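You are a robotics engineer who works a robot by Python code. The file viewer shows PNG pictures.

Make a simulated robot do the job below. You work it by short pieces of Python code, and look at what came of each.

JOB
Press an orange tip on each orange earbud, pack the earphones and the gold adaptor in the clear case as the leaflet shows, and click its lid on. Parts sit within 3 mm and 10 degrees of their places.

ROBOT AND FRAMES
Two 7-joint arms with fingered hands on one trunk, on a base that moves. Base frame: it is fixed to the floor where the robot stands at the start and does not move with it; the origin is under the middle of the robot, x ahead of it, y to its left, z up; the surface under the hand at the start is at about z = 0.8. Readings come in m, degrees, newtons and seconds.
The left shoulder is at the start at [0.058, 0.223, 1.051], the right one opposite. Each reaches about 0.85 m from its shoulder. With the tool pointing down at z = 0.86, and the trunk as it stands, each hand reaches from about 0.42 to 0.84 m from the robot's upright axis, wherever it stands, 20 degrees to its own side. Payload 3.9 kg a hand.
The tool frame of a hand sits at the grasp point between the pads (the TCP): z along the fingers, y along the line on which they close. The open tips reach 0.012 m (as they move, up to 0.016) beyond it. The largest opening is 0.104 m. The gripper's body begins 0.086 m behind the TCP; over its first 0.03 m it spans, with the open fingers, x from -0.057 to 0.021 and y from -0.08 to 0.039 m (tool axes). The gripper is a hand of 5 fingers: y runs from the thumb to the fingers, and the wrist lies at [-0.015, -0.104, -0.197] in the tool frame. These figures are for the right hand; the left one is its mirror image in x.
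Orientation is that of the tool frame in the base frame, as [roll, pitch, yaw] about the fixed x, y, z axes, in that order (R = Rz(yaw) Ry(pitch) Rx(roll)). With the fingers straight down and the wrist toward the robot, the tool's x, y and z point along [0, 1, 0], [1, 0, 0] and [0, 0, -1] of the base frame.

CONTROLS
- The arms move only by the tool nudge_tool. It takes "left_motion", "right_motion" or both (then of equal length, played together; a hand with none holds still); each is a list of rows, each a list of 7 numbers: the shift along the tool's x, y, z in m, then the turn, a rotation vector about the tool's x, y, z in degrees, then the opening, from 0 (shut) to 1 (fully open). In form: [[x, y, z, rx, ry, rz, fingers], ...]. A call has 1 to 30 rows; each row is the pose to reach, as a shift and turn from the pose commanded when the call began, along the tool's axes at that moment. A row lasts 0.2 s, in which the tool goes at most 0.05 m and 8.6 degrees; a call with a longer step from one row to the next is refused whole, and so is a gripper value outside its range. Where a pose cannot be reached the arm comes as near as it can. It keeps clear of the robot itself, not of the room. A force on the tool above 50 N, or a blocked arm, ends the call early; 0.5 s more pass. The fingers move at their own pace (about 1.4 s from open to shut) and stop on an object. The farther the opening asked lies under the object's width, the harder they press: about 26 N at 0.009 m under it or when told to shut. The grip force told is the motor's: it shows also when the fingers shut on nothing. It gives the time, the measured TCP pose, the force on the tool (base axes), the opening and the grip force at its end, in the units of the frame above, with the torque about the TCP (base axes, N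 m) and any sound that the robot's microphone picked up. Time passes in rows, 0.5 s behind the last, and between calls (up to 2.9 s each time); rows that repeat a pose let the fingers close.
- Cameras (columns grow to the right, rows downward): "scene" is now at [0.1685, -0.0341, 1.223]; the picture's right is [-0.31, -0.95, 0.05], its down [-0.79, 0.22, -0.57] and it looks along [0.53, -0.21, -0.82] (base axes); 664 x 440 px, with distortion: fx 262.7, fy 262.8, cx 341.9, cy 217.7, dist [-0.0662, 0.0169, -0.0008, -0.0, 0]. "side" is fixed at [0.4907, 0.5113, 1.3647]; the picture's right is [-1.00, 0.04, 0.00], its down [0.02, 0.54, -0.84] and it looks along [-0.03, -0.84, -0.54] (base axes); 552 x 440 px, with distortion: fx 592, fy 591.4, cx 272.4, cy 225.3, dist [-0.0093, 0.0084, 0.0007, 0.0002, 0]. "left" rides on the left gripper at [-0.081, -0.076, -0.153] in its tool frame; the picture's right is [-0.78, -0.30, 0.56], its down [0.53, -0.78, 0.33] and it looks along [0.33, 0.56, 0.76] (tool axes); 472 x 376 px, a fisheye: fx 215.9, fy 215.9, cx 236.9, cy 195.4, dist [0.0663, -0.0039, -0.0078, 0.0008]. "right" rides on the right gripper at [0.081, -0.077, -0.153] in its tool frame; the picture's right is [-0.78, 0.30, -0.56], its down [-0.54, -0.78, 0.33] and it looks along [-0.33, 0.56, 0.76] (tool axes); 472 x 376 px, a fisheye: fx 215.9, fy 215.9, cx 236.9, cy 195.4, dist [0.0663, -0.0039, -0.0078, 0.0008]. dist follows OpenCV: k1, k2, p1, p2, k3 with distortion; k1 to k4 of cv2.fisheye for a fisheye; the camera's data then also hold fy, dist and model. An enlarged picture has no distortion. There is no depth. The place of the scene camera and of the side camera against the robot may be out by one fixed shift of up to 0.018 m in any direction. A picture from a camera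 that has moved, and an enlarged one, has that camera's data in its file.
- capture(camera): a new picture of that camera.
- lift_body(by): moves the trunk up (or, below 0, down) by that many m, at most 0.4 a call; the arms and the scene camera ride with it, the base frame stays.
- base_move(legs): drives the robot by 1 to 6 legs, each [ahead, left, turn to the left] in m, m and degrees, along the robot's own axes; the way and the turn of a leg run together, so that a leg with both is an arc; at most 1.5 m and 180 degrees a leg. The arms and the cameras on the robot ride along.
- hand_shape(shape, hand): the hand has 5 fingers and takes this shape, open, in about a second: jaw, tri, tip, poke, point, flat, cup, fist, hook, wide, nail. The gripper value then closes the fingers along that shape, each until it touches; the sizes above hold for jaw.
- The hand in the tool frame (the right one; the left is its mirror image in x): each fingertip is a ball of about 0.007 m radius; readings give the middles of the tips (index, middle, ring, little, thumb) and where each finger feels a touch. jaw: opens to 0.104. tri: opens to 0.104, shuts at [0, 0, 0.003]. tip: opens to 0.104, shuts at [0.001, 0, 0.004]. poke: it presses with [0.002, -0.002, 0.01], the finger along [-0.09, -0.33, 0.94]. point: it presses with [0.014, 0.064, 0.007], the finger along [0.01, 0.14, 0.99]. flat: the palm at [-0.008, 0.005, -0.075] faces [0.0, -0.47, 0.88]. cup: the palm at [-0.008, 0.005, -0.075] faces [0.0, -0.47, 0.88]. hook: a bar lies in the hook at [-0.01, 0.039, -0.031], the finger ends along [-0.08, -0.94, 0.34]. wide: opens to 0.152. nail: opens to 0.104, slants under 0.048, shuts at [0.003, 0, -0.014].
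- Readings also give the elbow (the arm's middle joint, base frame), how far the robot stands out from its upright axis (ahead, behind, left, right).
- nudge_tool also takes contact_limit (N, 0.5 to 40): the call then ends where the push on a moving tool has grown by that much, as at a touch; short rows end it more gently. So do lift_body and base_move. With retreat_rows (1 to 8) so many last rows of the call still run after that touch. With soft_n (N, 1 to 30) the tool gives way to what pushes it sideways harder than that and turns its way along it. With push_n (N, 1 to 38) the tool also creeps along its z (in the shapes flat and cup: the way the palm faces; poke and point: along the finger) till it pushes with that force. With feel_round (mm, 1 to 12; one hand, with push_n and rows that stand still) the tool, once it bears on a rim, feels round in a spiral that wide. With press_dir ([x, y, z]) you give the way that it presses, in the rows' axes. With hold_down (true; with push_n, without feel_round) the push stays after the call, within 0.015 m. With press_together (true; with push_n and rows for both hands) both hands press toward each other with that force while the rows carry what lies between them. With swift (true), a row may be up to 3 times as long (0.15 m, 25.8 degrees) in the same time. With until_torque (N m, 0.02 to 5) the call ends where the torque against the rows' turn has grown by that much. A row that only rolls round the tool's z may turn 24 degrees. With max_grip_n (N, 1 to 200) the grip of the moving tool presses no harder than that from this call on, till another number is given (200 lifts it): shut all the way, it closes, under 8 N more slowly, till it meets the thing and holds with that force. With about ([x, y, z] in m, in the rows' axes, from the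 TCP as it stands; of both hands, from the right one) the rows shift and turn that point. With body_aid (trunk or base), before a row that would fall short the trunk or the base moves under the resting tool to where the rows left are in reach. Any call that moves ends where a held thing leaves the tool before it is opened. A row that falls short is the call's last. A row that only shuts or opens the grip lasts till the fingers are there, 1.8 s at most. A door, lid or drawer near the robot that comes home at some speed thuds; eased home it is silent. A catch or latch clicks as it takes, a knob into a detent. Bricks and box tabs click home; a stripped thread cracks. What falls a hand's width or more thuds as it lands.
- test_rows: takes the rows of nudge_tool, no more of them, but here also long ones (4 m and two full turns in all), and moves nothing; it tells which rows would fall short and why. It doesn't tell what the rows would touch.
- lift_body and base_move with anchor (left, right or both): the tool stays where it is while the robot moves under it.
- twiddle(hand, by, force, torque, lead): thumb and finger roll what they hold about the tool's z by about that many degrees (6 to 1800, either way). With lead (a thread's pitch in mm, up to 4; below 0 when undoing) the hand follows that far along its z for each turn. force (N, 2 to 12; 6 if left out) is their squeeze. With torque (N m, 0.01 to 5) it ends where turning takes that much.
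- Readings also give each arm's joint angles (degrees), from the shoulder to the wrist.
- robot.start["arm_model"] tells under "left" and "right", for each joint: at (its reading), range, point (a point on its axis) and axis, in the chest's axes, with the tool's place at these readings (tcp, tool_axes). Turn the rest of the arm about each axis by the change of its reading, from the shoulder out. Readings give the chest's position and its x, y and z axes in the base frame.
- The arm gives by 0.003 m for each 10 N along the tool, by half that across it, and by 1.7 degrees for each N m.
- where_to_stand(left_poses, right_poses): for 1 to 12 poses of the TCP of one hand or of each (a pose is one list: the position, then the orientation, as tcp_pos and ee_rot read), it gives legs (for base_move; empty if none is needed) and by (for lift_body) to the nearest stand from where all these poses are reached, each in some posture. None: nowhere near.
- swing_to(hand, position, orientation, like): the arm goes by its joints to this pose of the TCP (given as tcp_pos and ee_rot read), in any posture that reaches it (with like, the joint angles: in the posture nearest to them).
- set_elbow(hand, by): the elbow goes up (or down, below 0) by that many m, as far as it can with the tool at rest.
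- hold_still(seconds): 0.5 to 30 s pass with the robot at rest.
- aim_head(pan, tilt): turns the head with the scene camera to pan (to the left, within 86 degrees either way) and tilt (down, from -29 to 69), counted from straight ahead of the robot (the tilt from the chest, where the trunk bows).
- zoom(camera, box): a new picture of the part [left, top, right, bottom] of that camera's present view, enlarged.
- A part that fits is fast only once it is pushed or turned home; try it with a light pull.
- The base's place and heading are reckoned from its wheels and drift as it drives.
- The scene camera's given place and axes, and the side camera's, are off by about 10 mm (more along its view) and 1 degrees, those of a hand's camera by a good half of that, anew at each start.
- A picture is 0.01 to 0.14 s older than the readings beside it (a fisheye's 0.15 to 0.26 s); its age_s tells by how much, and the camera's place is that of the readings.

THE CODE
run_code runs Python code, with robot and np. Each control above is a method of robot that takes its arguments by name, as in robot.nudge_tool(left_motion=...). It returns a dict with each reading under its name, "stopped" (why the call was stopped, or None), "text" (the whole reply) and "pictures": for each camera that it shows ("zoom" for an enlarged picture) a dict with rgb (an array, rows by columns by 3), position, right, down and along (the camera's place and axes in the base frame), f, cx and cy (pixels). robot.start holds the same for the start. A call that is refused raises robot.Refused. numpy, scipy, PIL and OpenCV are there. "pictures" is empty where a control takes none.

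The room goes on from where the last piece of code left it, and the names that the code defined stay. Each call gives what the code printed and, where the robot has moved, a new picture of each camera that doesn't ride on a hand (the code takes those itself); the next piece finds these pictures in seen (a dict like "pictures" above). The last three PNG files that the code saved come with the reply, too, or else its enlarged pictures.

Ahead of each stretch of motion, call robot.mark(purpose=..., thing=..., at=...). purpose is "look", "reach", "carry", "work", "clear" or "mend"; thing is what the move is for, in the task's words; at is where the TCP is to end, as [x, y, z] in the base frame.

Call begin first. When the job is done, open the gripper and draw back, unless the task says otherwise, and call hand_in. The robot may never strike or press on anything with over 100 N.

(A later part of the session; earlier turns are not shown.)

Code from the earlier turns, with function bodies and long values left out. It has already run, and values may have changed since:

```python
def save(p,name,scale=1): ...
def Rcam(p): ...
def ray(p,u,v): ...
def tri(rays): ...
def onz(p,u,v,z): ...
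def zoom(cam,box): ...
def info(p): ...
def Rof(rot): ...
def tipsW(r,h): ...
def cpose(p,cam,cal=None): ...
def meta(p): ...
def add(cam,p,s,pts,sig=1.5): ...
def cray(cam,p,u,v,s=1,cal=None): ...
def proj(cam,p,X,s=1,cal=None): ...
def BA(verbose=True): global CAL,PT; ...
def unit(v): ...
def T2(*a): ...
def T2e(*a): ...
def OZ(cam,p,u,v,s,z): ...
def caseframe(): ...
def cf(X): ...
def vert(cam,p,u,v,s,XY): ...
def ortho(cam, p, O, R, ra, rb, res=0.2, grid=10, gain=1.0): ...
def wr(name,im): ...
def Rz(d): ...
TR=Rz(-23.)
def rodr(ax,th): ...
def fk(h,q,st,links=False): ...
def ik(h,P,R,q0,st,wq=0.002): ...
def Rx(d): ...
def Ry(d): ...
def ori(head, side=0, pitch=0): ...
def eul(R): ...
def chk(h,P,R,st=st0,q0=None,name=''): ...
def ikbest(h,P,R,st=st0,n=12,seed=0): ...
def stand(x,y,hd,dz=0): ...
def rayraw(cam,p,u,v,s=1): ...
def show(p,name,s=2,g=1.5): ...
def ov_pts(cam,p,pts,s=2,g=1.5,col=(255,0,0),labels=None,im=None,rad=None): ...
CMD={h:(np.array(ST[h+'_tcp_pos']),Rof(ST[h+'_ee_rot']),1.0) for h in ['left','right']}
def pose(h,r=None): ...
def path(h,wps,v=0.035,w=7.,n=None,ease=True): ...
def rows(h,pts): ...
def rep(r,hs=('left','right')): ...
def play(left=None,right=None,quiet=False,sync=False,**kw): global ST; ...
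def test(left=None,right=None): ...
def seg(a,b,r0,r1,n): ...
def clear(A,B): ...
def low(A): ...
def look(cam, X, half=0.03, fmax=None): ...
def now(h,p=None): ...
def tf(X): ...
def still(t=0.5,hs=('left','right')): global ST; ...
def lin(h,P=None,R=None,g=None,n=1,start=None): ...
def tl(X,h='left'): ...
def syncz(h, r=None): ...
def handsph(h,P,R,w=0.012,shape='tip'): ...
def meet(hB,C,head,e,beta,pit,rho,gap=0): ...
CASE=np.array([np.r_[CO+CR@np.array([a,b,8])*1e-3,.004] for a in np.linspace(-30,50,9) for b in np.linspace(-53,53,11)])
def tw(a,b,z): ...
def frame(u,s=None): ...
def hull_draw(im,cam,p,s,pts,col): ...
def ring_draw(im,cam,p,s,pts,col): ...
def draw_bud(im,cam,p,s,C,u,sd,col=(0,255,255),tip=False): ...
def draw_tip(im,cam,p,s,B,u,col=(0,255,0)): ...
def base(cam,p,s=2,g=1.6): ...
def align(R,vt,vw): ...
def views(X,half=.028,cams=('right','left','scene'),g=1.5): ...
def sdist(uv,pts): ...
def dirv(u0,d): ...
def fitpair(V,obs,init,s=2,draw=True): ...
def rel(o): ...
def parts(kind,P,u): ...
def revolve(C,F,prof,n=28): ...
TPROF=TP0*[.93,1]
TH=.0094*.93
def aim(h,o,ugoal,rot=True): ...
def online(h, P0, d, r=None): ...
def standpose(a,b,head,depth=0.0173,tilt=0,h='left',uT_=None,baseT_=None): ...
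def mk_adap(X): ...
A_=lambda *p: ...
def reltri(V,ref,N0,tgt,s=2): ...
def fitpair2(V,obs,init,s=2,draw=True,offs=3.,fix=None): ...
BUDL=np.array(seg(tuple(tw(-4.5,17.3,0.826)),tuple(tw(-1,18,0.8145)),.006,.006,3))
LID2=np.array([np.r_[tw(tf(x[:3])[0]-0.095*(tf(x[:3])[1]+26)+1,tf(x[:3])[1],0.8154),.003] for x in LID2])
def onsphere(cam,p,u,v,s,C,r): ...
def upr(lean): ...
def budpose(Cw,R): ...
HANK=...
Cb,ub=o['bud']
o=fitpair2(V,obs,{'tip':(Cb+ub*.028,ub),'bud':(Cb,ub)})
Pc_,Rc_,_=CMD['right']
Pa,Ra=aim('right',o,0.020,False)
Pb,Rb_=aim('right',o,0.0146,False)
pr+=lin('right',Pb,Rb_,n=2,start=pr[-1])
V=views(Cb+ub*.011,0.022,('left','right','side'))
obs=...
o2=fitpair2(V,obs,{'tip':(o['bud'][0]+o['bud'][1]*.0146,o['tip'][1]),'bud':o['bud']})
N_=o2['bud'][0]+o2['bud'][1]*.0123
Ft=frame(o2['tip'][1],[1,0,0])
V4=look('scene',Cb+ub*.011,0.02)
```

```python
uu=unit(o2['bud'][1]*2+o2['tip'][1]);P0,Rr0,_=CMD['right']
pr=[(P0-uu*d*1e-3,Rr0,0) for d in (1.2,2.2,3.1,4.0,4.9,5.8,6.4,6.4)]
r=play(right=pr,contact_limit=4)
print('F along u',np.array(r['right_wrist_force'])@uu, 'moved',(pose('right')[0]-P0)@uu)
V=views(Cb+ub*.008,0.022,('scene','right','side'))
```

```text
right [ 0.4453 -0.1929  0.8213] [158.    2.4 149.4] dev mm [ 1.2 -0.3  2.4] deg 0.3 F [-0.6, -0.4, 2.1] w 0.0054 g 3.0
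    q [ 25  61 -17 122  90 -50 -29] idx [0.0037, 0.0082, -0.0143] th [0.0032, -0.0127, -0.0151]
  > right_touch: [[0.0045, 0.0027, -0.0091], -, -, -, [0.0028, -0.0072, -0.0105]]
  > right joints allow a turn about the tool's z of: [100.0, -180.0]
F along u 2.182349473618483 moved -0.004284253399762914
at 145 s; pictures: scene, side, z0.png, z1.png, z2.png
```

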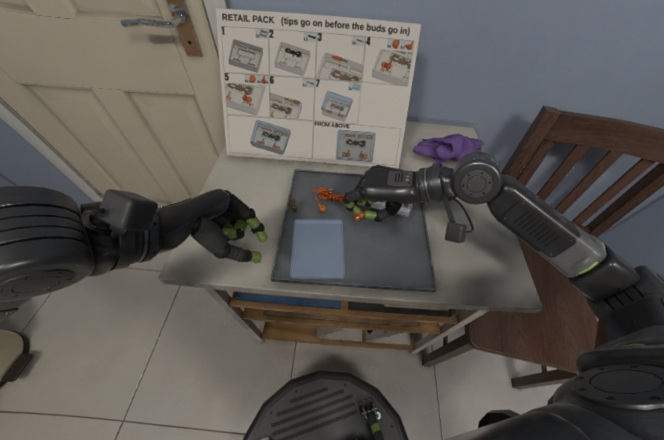

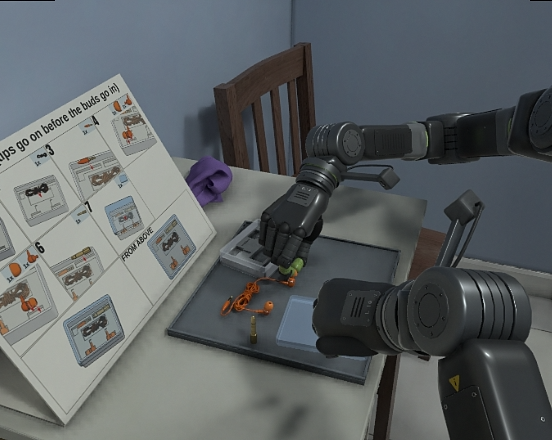

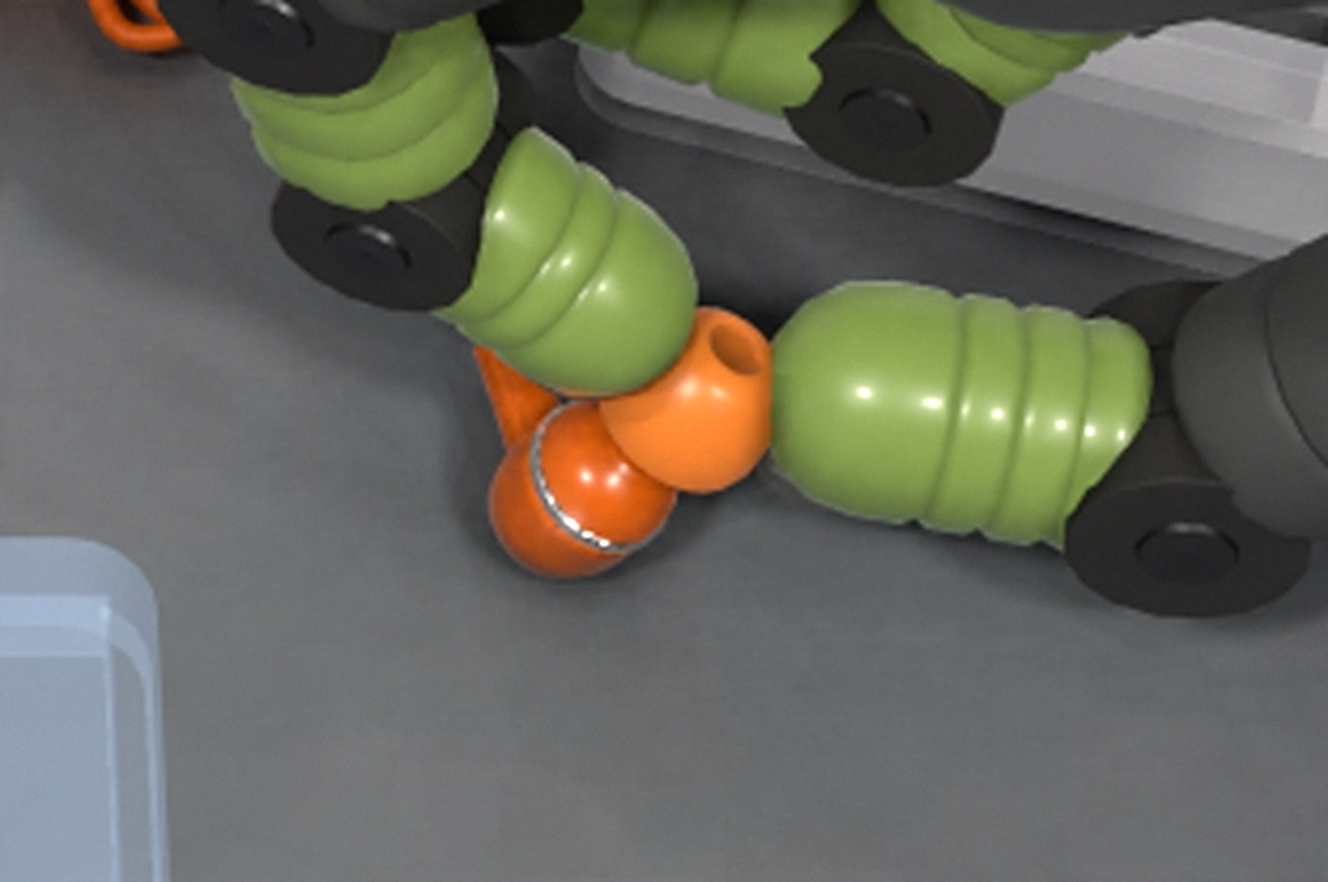

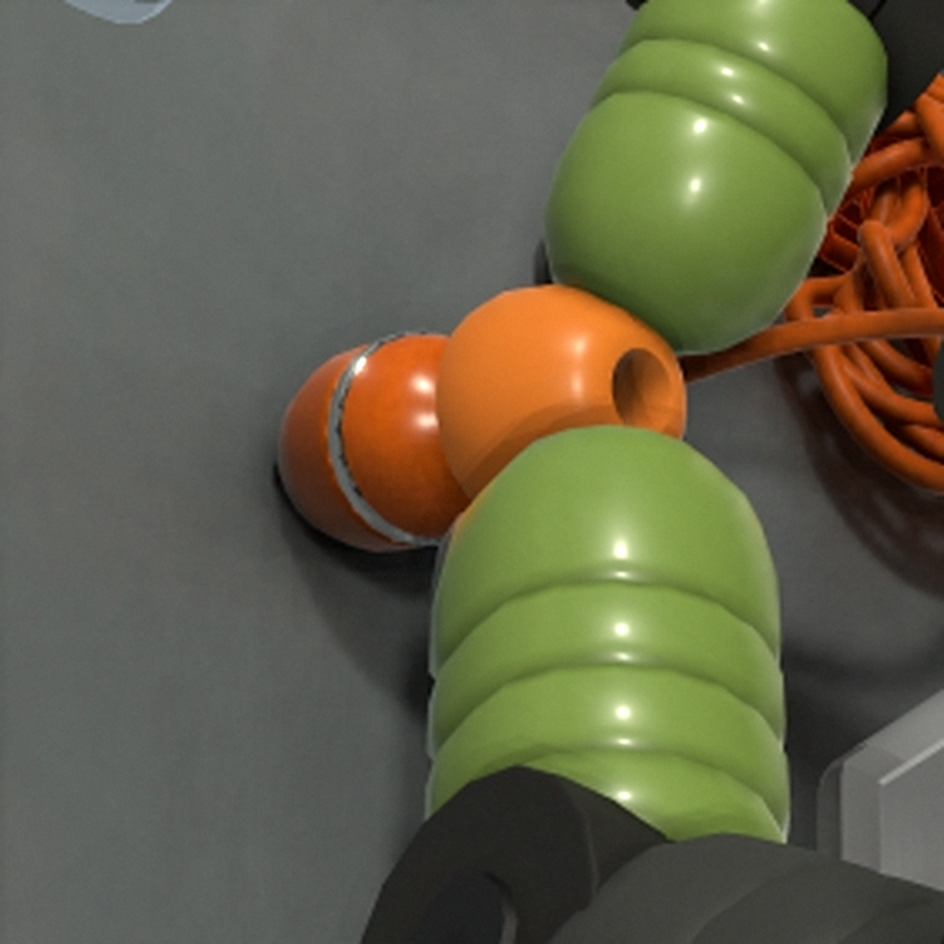

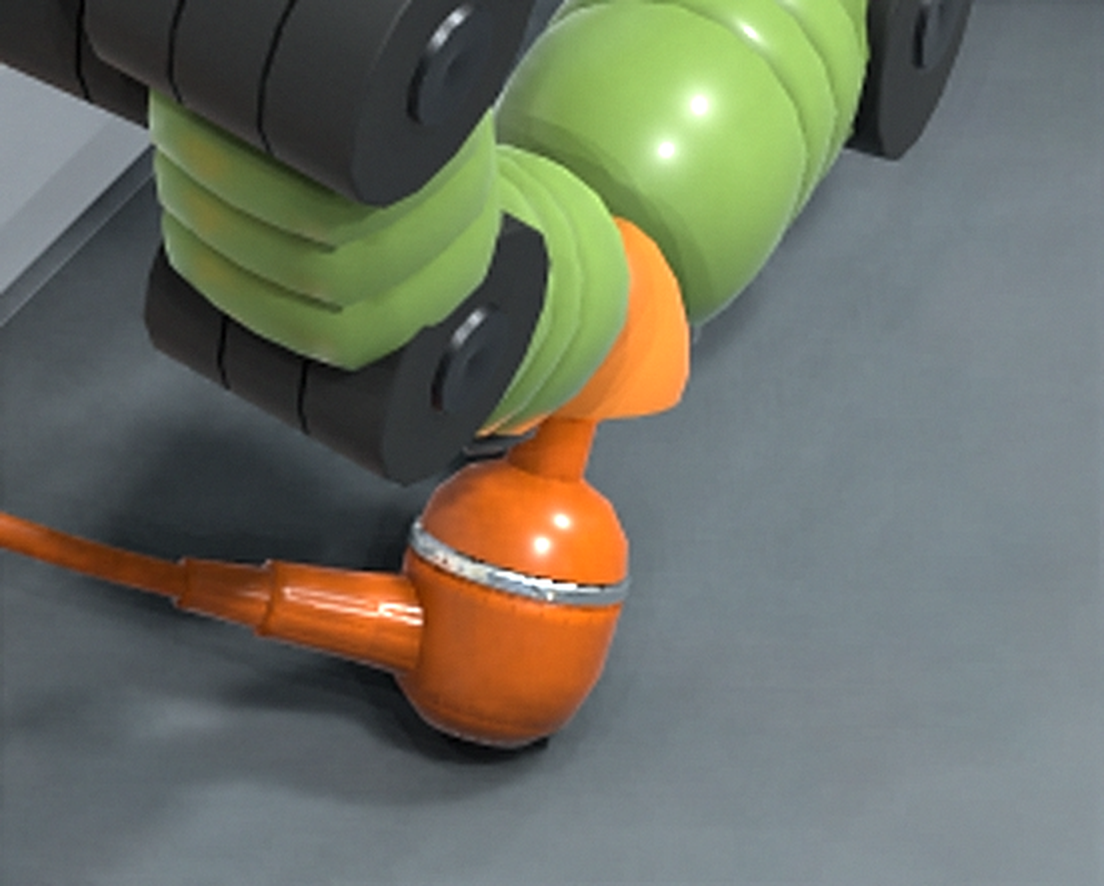

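```python
obs={('tip','scene'):{'hole':A_(737,349),'sil':A_((600,405),(620,450),(660,481),(705,493),(745,477),(768,445),(771,360),(750,318),(715,307))},
('bud','scene'):{'body':A_((490,505),(505,550),(560,578),(610,565),(660,530),(677,495)),'ring':A_((545,430),(537,470),(560,515),(600,543),(630,548))},
('tip','right'):{'hole':A_(647,390),'sil':A_((437,400),(450,345),(495,302),(550,285),(600,298),(660,338),(686,390),(683,440),(445,455),(472,497))},
('bud','right'):{'body':A_((278,450),(300,515),(375,551),(430,546),(420,333),(330,360),(295,395)),'ring':A_((370,350),(337,415),(345,480),(385,527),(420,540))},
('tip','side'):{'sil':A_((553,417),(600,419),(650,414),(680,400),(689,360),(683,305),(660,255),(620,217))},
('bud','side'):{'noz':A_((593,430),(586,470)),'body':A_((405,555),(430,495),(470,464),(610,500),(628,550),(615,635),(575,710),(505,748),(440,728),(400,680)),'ring':A_((420,542),(470,570),(540,592),(600,594))}}
o3=fitpair2(V,obs,{'tip':(o['bud'][0]+o['bud'][1]*.0105,o['tip'][1]),'bud':o['bud']});rel(o3)
for k in o3: print(k,tf(o3[k][0]),TR.T@o3[k][1],np.degrees(np.arccos(o3[k][1][2])))
```

```text
rms 0.97 offsets [[-0.4, -0.2], [1.2, -2.4], [0.2, -0.3]] scale % [ 0.6 -2.5]
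tip base in bud frame (u,s,n) mm [11.49 -0.15 -0.14] tilt deg [11.1  0.3] bud (array([ 0.4412, -0.19  ,  0.8153]), array([-0.253 , -0.3846,  0.8878])) tip (array([ 0.4382, -0.1945,  0.8254]), array([-0.0621, -0.3914,  0.9181]))
tip [-12.  -59.1  11.4] [ 0.0958 -0.3845  0.9181] 23.346316061020215
bud [-10.9 -53.8   1.3] [-0.0826 -0.4528  0.8878] 27.407814427986185
at 145 s; pictures: none, as the robot has not moved
```

```python
B0,t0=o3['tip'];C0,u0=o3['bud'];P0,Rr0,_=CMD['right'];zz=np.array([0,0,1.])
pr=[]
for f,k in ((0.08,0.5),(0.22,1),(0.42,1),(0.62,1),(0.82,1),(1,1)):
    uf=unit(u0*(1-f)+zz*f);tfv=unit((t0-u0)*(1-k)+uf)
    Cf=C0+np.r_[(uf-u0)[:2],0]*0.0058
    dR=align(np.eye(3),t0,tfv)
    pr.append((Cf+uf*0.0113+dR@(P0-B0),dR@Rr0,0))
cs=np.array([[low(A)]+[clear(A,X)[0] for X in (HANK,BUDL,LID2,CASE)] for A in [handsph('right',P,R,0.005,'nail') for P,R,g in pr]]);print(cs.min(0),cs.argmin(0))
Pe,Re,_=pr[-1];A=handsph('right',Pe-[0,0,.006],Re,0.005,'nail');print([clear(A,X)[0] for X in (HANK,BUDL,LID2,CASE)],low(A))
assert cs.min()>4
r=play(right=pr+[pr[-1]]*2,contact_limit=4)
V=views(Cf+zz*.008,0.022,('scene','right','side'))
```

```text
[ 9.4 30.  26.3 16.9 16.7] [0 5 5 5 0]
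[np.float64(24.5), np.float64(22.2), np.float64(13.0), np.float64(15.3)] 11.2
right [ 0.4483 -0.1882  0.8194] [180.   10.8 151.8] dev mm [ 0.2  0.4 -0.1] deg 0.3 F [-0.3, -0.6, 1.0] w 0.005 g 3.1
    q [ 47  53 -32 125  68 -76 -13] idx [0.0037, 0.0082, -0.0143] th [0.0032, -0.0127, -0.0151]
  > left_mean force: [0.16, -0.13, 0.19]
  > right_mean force: [-0.1, 0.04, 0.63]
  > right_touch: [[0.0034, 0.0027, -0.0091], -, -, -, [0.003, -0.0079, -0.0095]]
  > right joints allow a turn about the tool's z of: [80.0, -190.0]
at 147 s; pictures: scene, side, z0.png, z1.png, z2.png
```

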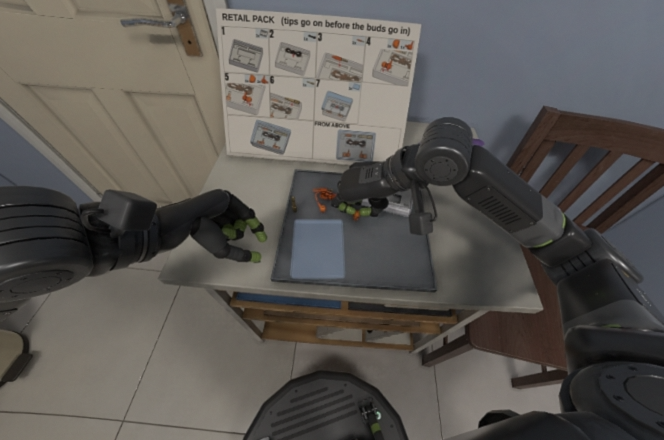

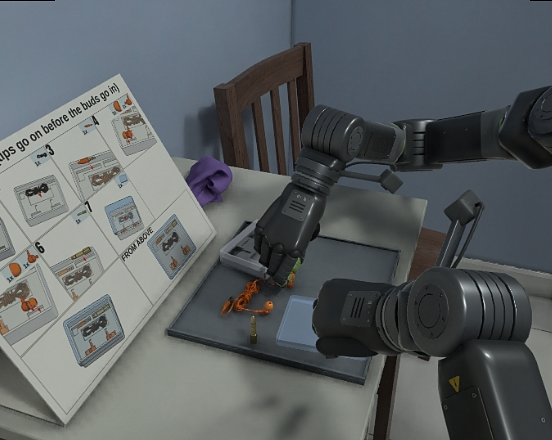

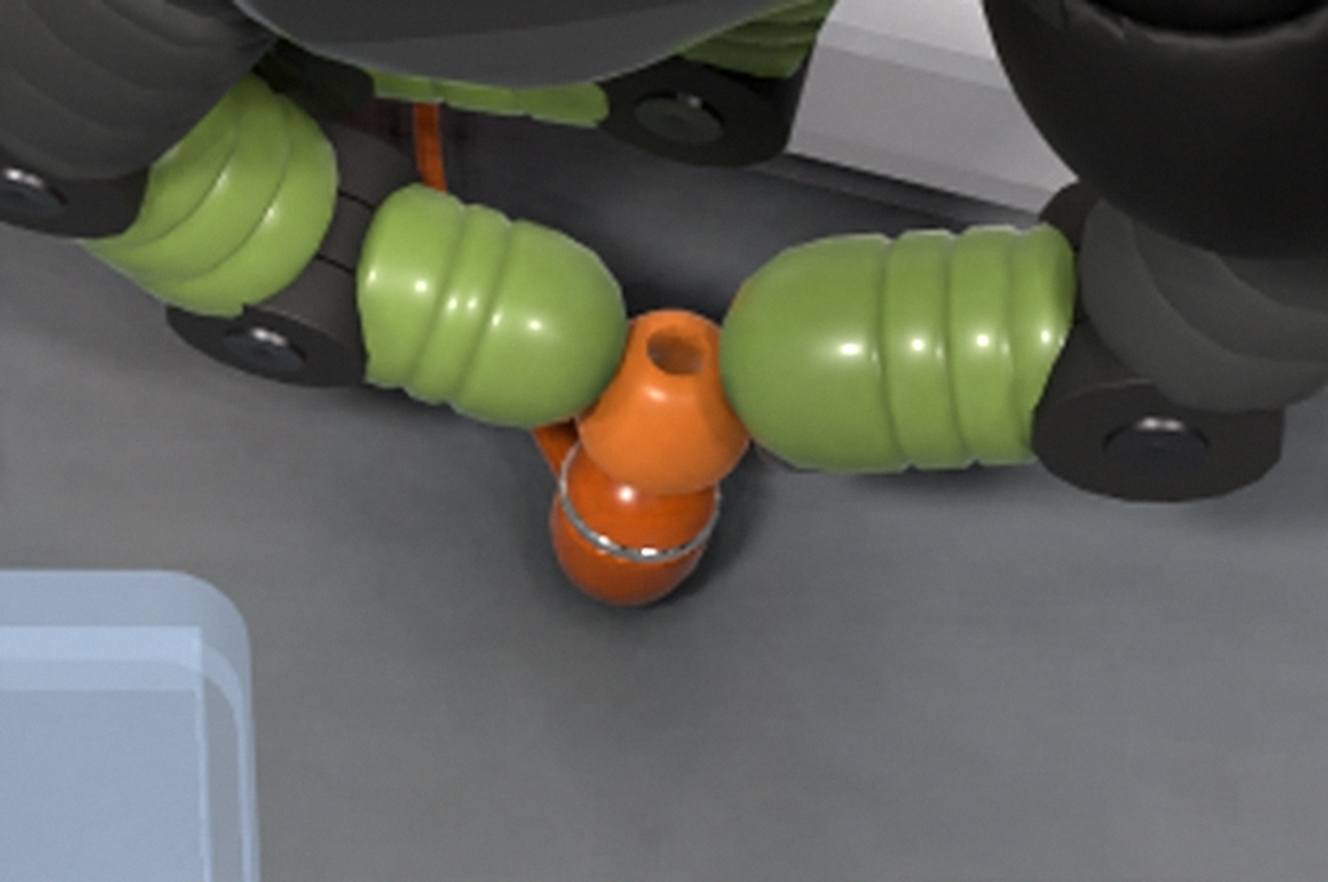

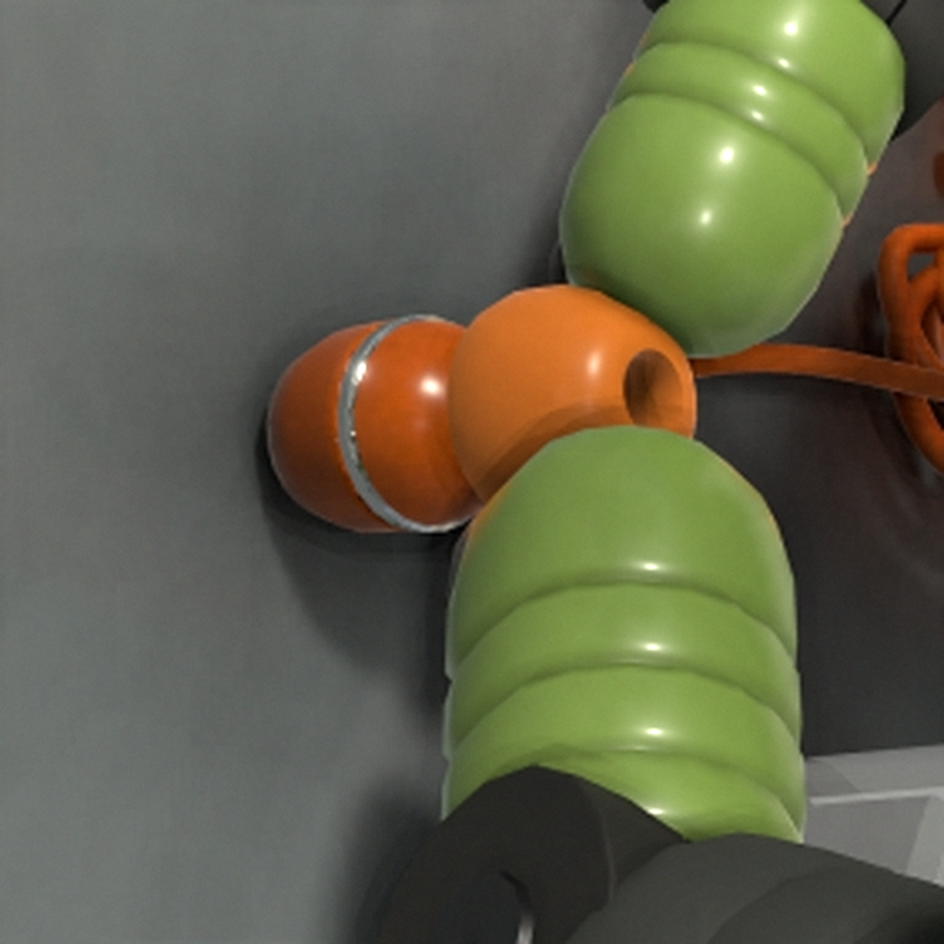

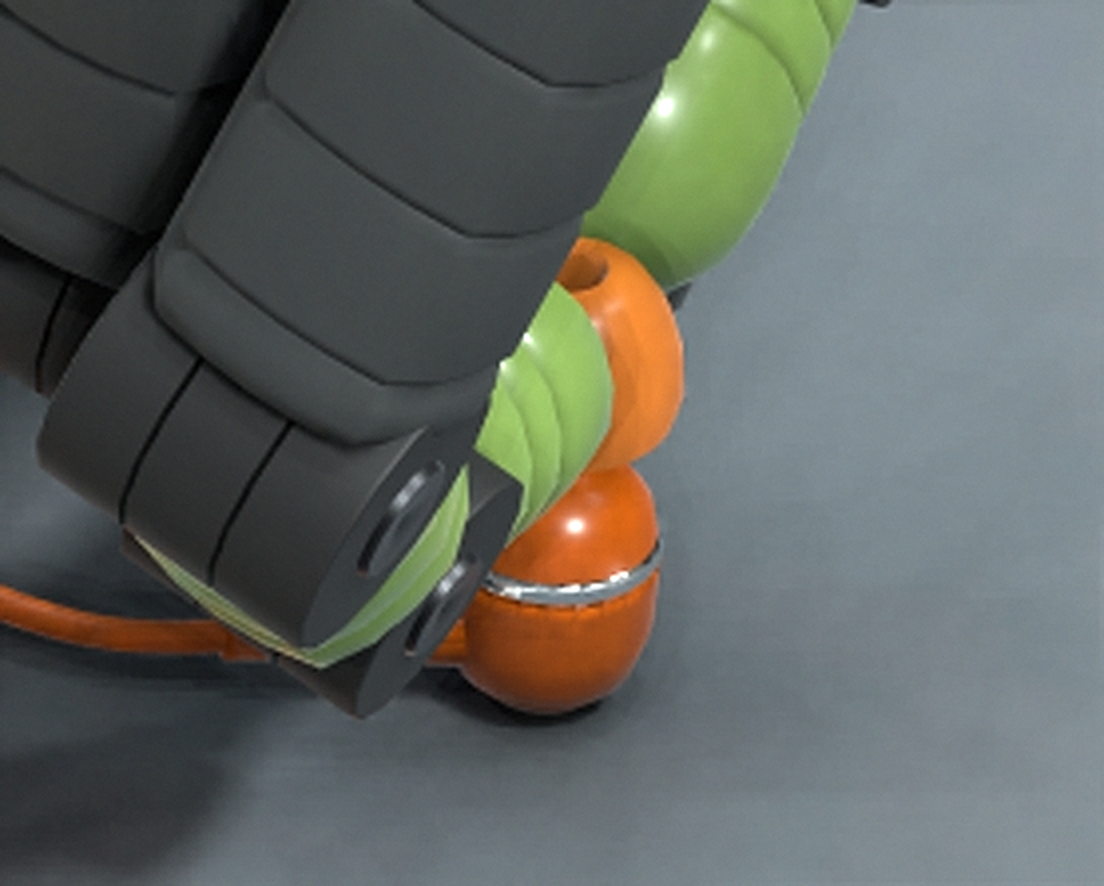

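```python
obs={('tip','scene'):{'hole':A_(677,351),'sil':A_((577,420),(590,458),(630,487),(675,494),(720,481),(750,445),(715,322),(675,309),(635,318))},
('bud','scene'):{'body':A_((550,520),(570,575),(625,605),(675,588),(710,535),(720,495),(562,465)),'ring':A_((566,490),(590,535),(640,554),(690,546))},
('tip','right'):{'hole':A_(660,392),'sil':A_((447,400),(460,345),(505,302),(560,285),(612,298),(668,335),(695,390),(694,437),(457,455),(482,500))},
('bud','right'):{'body':A_((267,425),(290,495),(355,530),(420,532),(425,314),(350,327),(290,365)),'ring':A_((400,324),(355,380),(348,440),(380,505),(420,528))},
('tip','side'):{'sil':A_((585,237),(625,252),(665,300),(683,360),(675,420),(650,452),(620,467))},
('bud','side'):{'body':A_((645,485),(662,545),(650,630),(615,690),(550,715),(490,695),(465,655)),'ring':A_((495,584),(560,595),(620,582),(650,565))}}
o4=fitpair2(V,obs,{'tip':(Cf+zz*.011,zz),'bud':(Cf,zz)});rel(o4)
for k in o4: print(k,tf(o4[k][0]),TR.T@o4[k][1],np.degrees(np.arccos(o4[k][1][2])))
```

```text
rms 0.95 offsets [[-0.3, -0.2], [1.4, -2.7], [-0.0, 0.0]] scale % [ 1.2 -2.9]
tip base in bud frame (u,s,n) mm [10.42 -0.2  -0.03] tilt deg [1.4 4.4] bud (array([ 0.4427, -0.1875,  0.8156]), array([-0.0282, -0.0839,  0.9961])) tip (array([ 0.4422, -0.1884,  0.826 ]), array([-0.0033, -0.0073,  1.    ]))
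tip [-10.7 -51.9  12. ] [-0.0002 -0.0079  1.    ] 0.45554673037814747
bud [-10.6 -50.9   1.6] [ 0.0068 -0.0883  0.9961] 5.078938690705513
at 147 s; pictures: none, as the robot has not moved
```

```python
P0,Rr0,_=CMD['right'];lat=TR@np.array([0,0.0013,0])
pr=[(P0+lat*min(1,d/1.5)-zz*d*1e-3,Rr0,0) for d in (0.5,1.5,2.7,3.9,5.1,6.3,7.4,8.5,9.5,9.5)]
r=play(right=pr,contact_limit=7,max_grip_n=10)
print('moved',(pose('right')[0]-P0)*1e3)
V=views(Cf+zz*.005,0.022,('scene','right','side'))
```

```text
right [ 0.4493 -0.1879  0.8136] [180.   10.7 151.7] dev mm [0. 0. 0.] deg 0.0 F [-0.4, 0.0, 0.3] w 0.0007 g 9.9
    q [ 46  53 -33 125  68 -76 -13] idx [0.0051, 0.0031, -0.0161] th [0.0027, -0.0076, -0.0168]
  > right joints allow a turn about the tool's z of: [80.0, -190.0]
  > stopped in row 10 (right hand): the force on the tool changed by as much as was asked; the commanded pose now lies on the row's line, as far along as the tool got
STOPPED stopped in row 10 (right hand): the force on the tool changed by as much as was asked; the commanded pose now lies on the row's line, as far along as the tool got
moved [ 1.1699  0.6793 -5.8637]
at 150 s; pictures: scene, side, z0.png, z1.png, z2.png
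```

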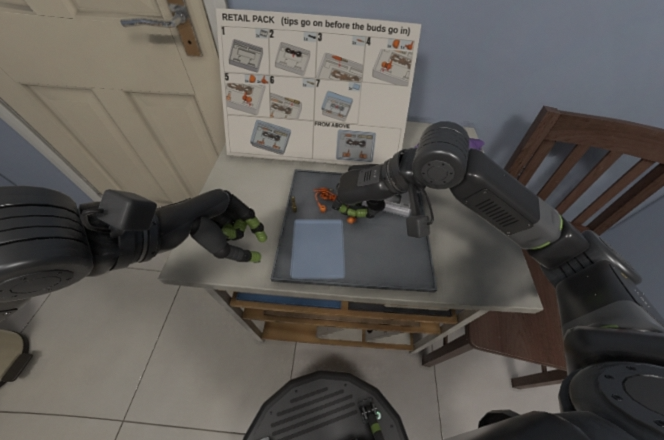

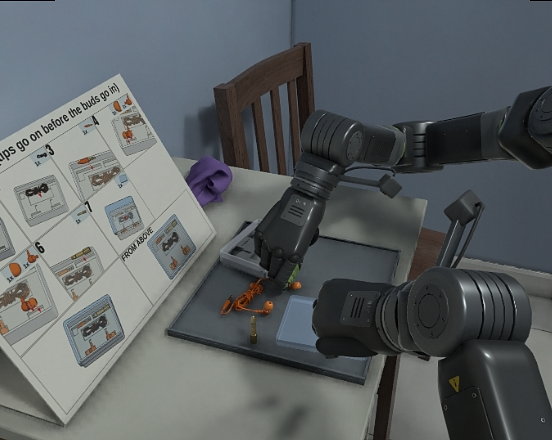

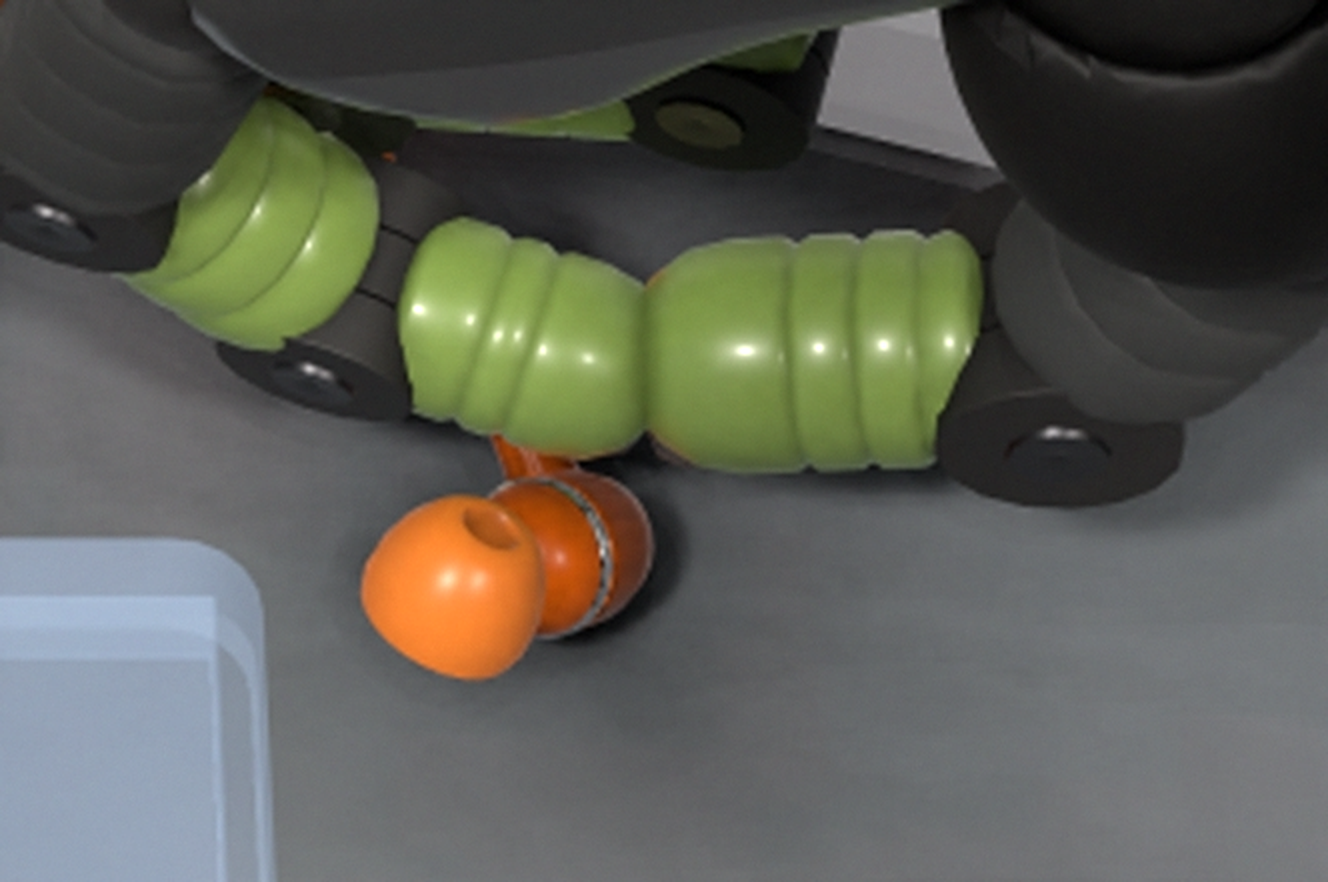

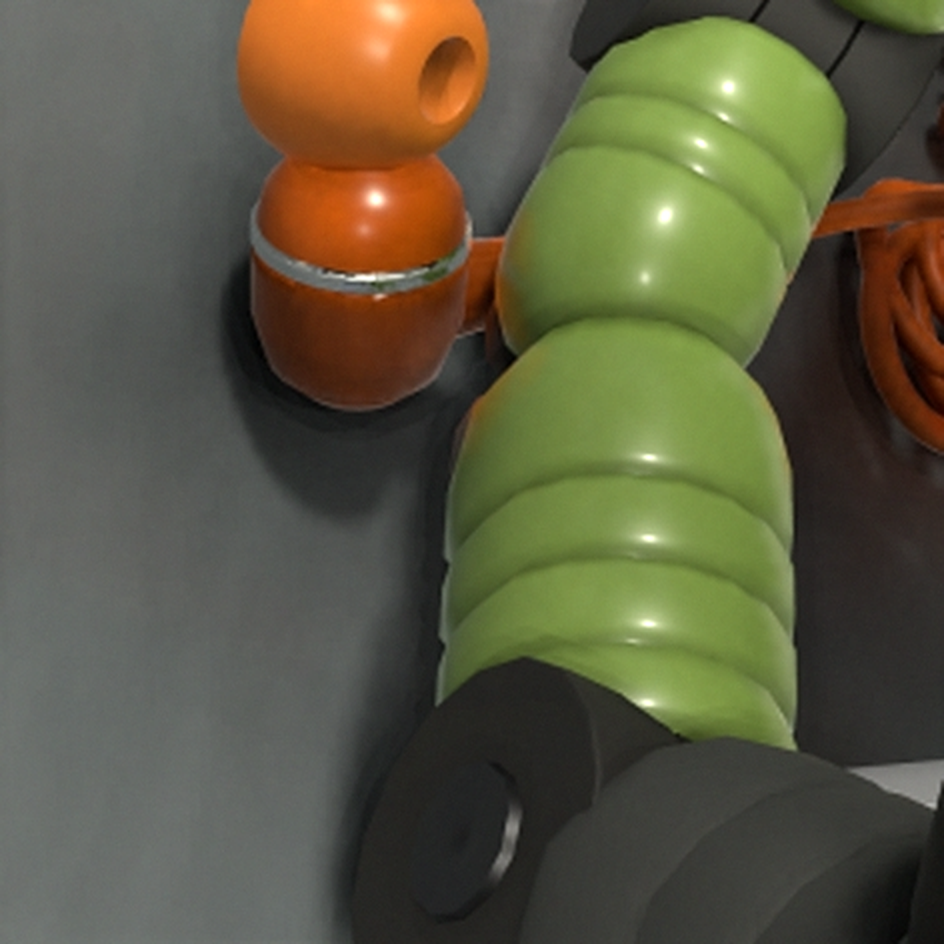

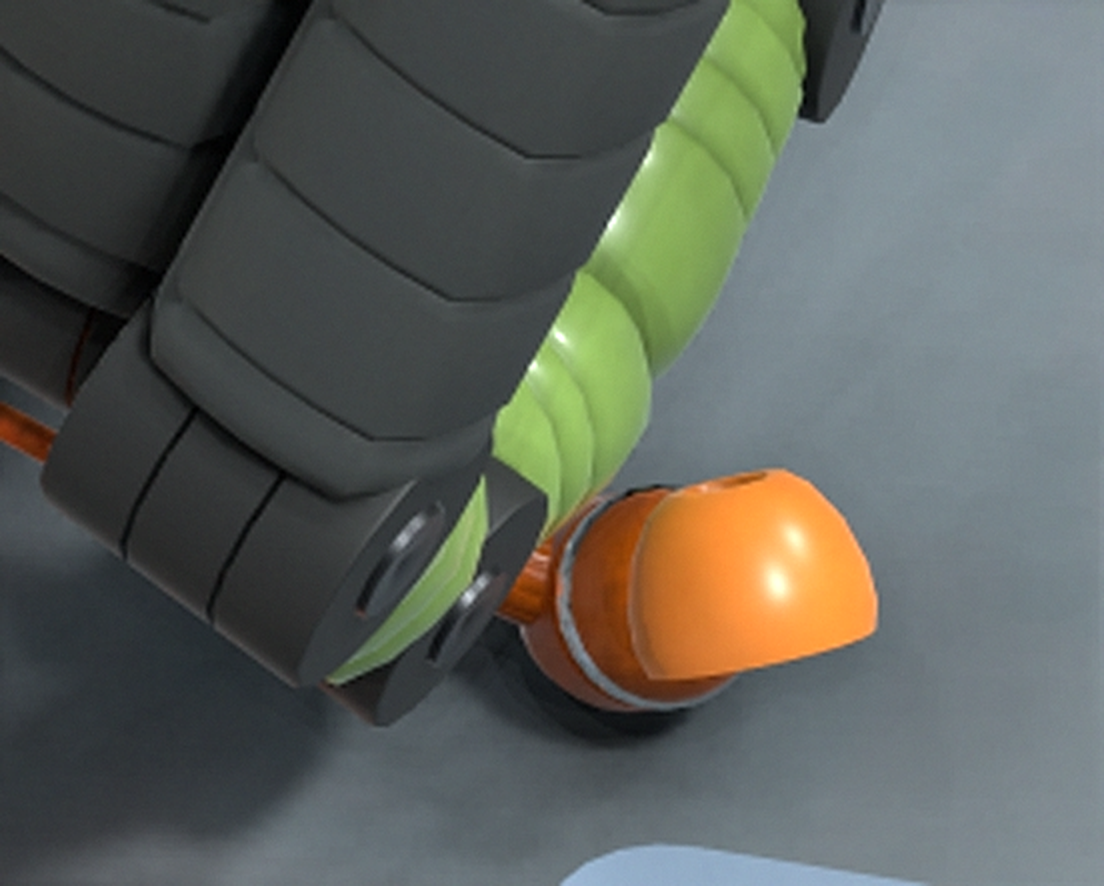

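```python
print(r['text'])
Xc=tw(-18,-44,0.820)
V={c:look(c,Xc,0.025) for c in ('left','right','scene','side')}
ims=[base(c,V[c],1.4,1.5) for c in V]
H=max(i.shape[0] for i in ims)
pad=lambda i:np.pad(i,((0,H-i.shape[0]),(0,0),(0,0)))
wr('z0.png',np.hstack([pad(ims[0]),pad(ims[1])]));wr('z1.png',np.hstack([pad(ims[2]),pad(ims[3])]))
print([i.shape for i in ims])
```

```text
clock: 149.8
left_tcp_pos: [0.3753, 0.0008, 0.9031]
left_ee_rot: [-179.8, 35.0, 66.7]
left_wrist_force: [-0.4, -0.1, 0.3]
left_wrist_torque: [0.01, 0.01, -0.01]
left_grip_width: 0.0162
left_grasp_force: 0.1
left_shape: tip
left_fingertips: [[-0.0003, 0.0155, 0.0042], [0.0085, -0.0042, -0.0465], [0.0248, -0.007, -0.0552], [0.0363, -0.0069, -0.0619], [0.0, -0.0163, 0.0027]]
left_joint angles: [68.1, 41.1, -53.1, 135.3, 63.8, -71.0, 72.2]
left_elbow: [0.2861, 0.4277, 0.9242]
right_tcp_pos: [0.4493, -0.1879, 0.8136]
right_ee_rot: [180.0, 10.7, 151.7]
right_wrist_force: [-0.4, 0.0, 0.3]
right_wrist_torque: [0.02, 0.01, 0.04]
right_grip_width: 0.0007
right_grasp_force: 9.9
right_shape: nail
right_fingertips: [[0.0051, 0.0031, -0.0161], [-0.0079, -0.0025, -0.0588], [-0.0253, -0.0043, -0.0652], [-0.037, -0.0053, -0.0703], [0.0027, -0.0076, -0.0168]]
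right_joint angles: [46.3, 53.0, -32.6, 125.1, 67.6, -75.6, -13.3]
right_elbow: [0.1944, -0.4781, 0.8948]
right joints allow a turn about the tool's z of: [80.0, -190.0]
trunk travel left (down, up): [-0.174, 0.217]
robot x, y, heading: [0.0013, 0.0006, 0.0]
stands out: [0.5, 0.424, 0.502, 0.558]
chest position: [0.0199, -0.0006, 1.0554]
chest axes: [[0.9856, 0.0001, -0.169], [0.0, 1.0, 0.0005], [0.169, -0.0005, 0.9856]]
head pan, tilt: [-18.1, 45.9]
stopped in row 10 (right hand): the force on the tool changed by as much as was asked; the commanded pose now lies on the row's line, as far along as the tool got
[(660, 660, 3), (660, 660, 3), (617, 929, 3), (620, 772, 3)]
at 152 s; pictures: z0.png, z1.png
```

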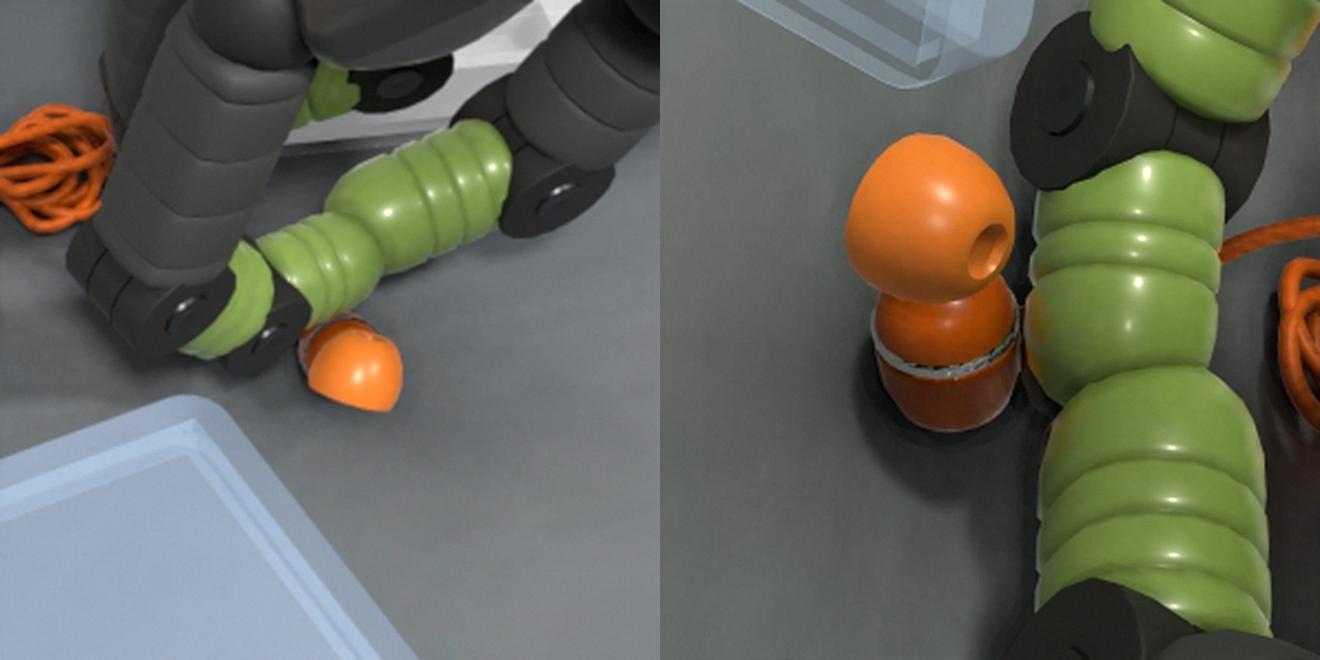

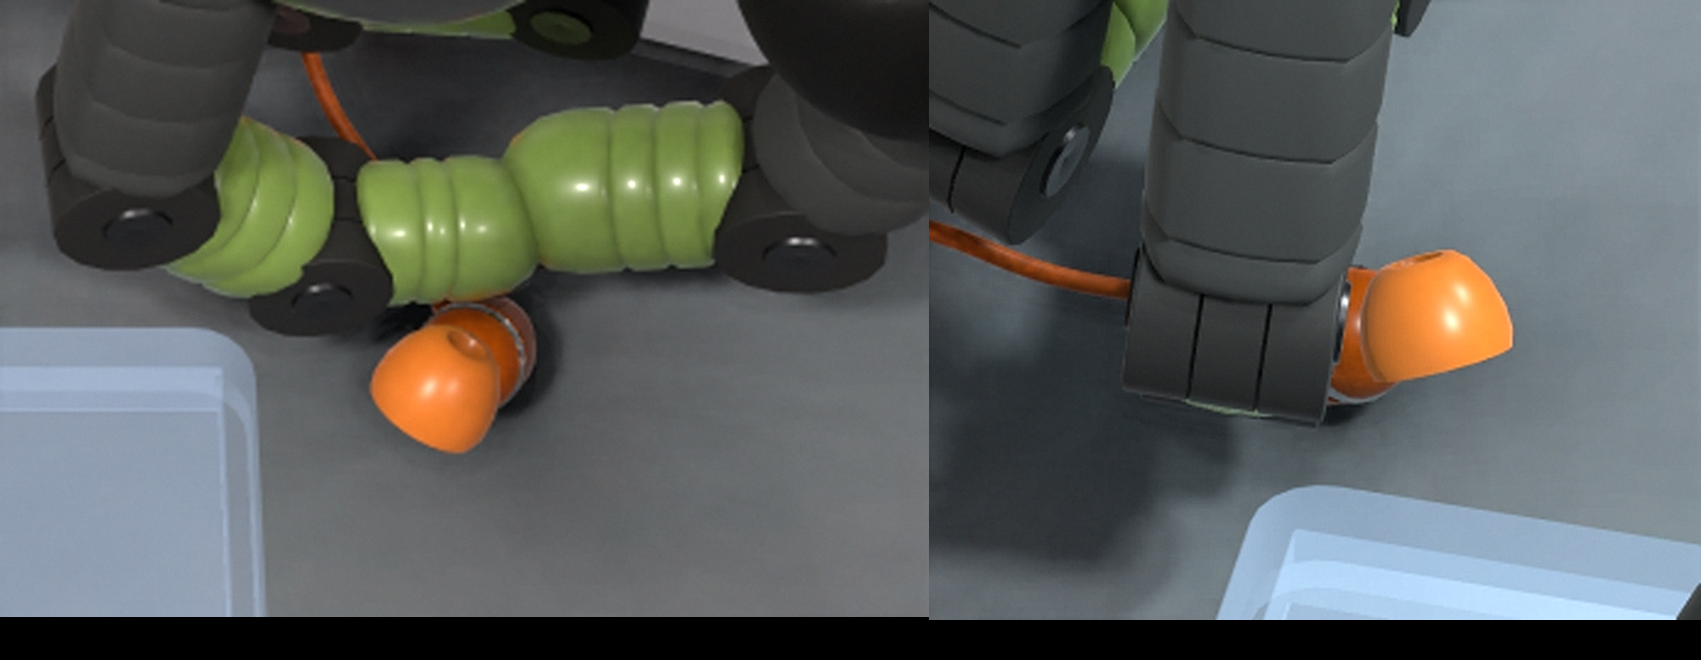

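```python
obs={('tip','right'):{'hole':A_(330,252),'sil':A_((187,230),(200,180),(230,145),(265,133),(305,147),(340,180),(355,225),(340,275),(300,297),(265,303),(220,290),(195,262))},
('bud','right'):{'body':A_((210,330),(225,390),(255,425),(290,432),(330,420),(355,375),(360,320),(345,280),(222,298)),'ring':A_((220,345),(250,367),(290,372),(330,358),(352,335))},
('tip','scene'):{'hole':A_(468,344),'sil':A_((370,388),(380,355),(405,333),(440,324),(475,332),(497,360),(499,400),(485,435),(460,453),(420,440),(385,412))},
('bud','scene'):{'body':A_((536,345),(525,315),(500,297),(530,372),(505,402)),'ring':A_((480,305),(510,325),(522,355),(515,385))},
('tip','left'):{'sil':A_((308,375),(315,355),(335,337),(365,330),(390,342),(403,375),(392,410),(350,408),(320,395))},
('bud','left'):{'body':A_((300,345),(320,320),(350,313))},
('tip','side'):{'sil':A_((440,285),(470,260),(520,250),(555,275),(583,330),(580,347),(520,368),(455,381),(436,345))},
('bud','side'):{'body':A_((420,404),(450,398))}}
hT,e=T2e(('right',V['right'],330,252,1.4),('scene',V['scene'],468,344,1.4),('side',V['side'],500,259,1.4));print(tf(hT),e)
tg=TR@unit(np.array([.1,-.5,.8]));ug=TR@unit(np.array([-.5,.6,.6]))
o5=fitpair2(V,obs,{'tip':(hT-tg*TH,tg),'bud':(tw(-17,-47,0.8152),ug)},s=1.4);rel(o5)
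for k in o5: print(k,tf(o5[k][0]),TR.T@o5[k][1],np.degrees(np.arccos(o5[k][1][2])))
print('kink',np.degrees(np.arccos(o5['tip'][1]@o5['bud'][1])))
N_=o5['bud'][0]+o5['bud'][1]*.0113;Ft=frame(o5['tip'][1],[1,0,0]);print('lip centre in tip frame',Ft.T@(N_-o5['tip'][0])*1e3)
ims=[]
for c in V:
    im=base(c,V[c],1.4,1.5);draw_bud(im,c,V[c],1.4,*o5['bud'],np.array([1,0,0.]));draw_tip(im,c,V[c],1.4,*o5['tip']);ims.append(im)
wr('z0.png',np.hstack([pad(ims[0]),pad(ims[1])]));wr('z1.png',np.hstack([pad(ims[2]),pad(ims[3])]));print(TPROF)
```

```text
[-27.5 -44.5  14.6] [0.72 0.23 0.67]
rms 1.21 offsets [[-0.3, 1.4], [0.7, -1.8], [-0.9, 0.5], [0.8, 0.5]] scale % [ 1.9 -4. ]
tip base in bud frame (u,s,n) mm [12.39 -1.44  3.14] tilt deg [ 15.4 -74.1] bud (array([ 0.4371, -0.1809,  0.8156]), array([-0.5517,  0.5918,  0.5877])) tip (array([ 0.429 , -0.172 ,  0.8201]), array([ 0.184 , -0.5335,  0.8256]))
tip [-29.2 -41.9   6.1] [ 0.3778 -0.4192  0.8256] 34.35425341636477
bud [-18.3 -47.    1.6] [-0.7391  0.3292  0.5877] 54.00312461195732
kink 86.09932255958672
lip centre in tip frame [ 3.3229  1.2119 -0.7621]
[[0.     0.0059]
 [0.0009 0.006 ]
 [0.0028 0.0059]
 [0.0047 0.0054]
 [0.0065 0.0046]
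 [0.0079 0.0037]
 [0.0087 0.0028]]
at 152 s; pictures: z0.png, z1.png
```

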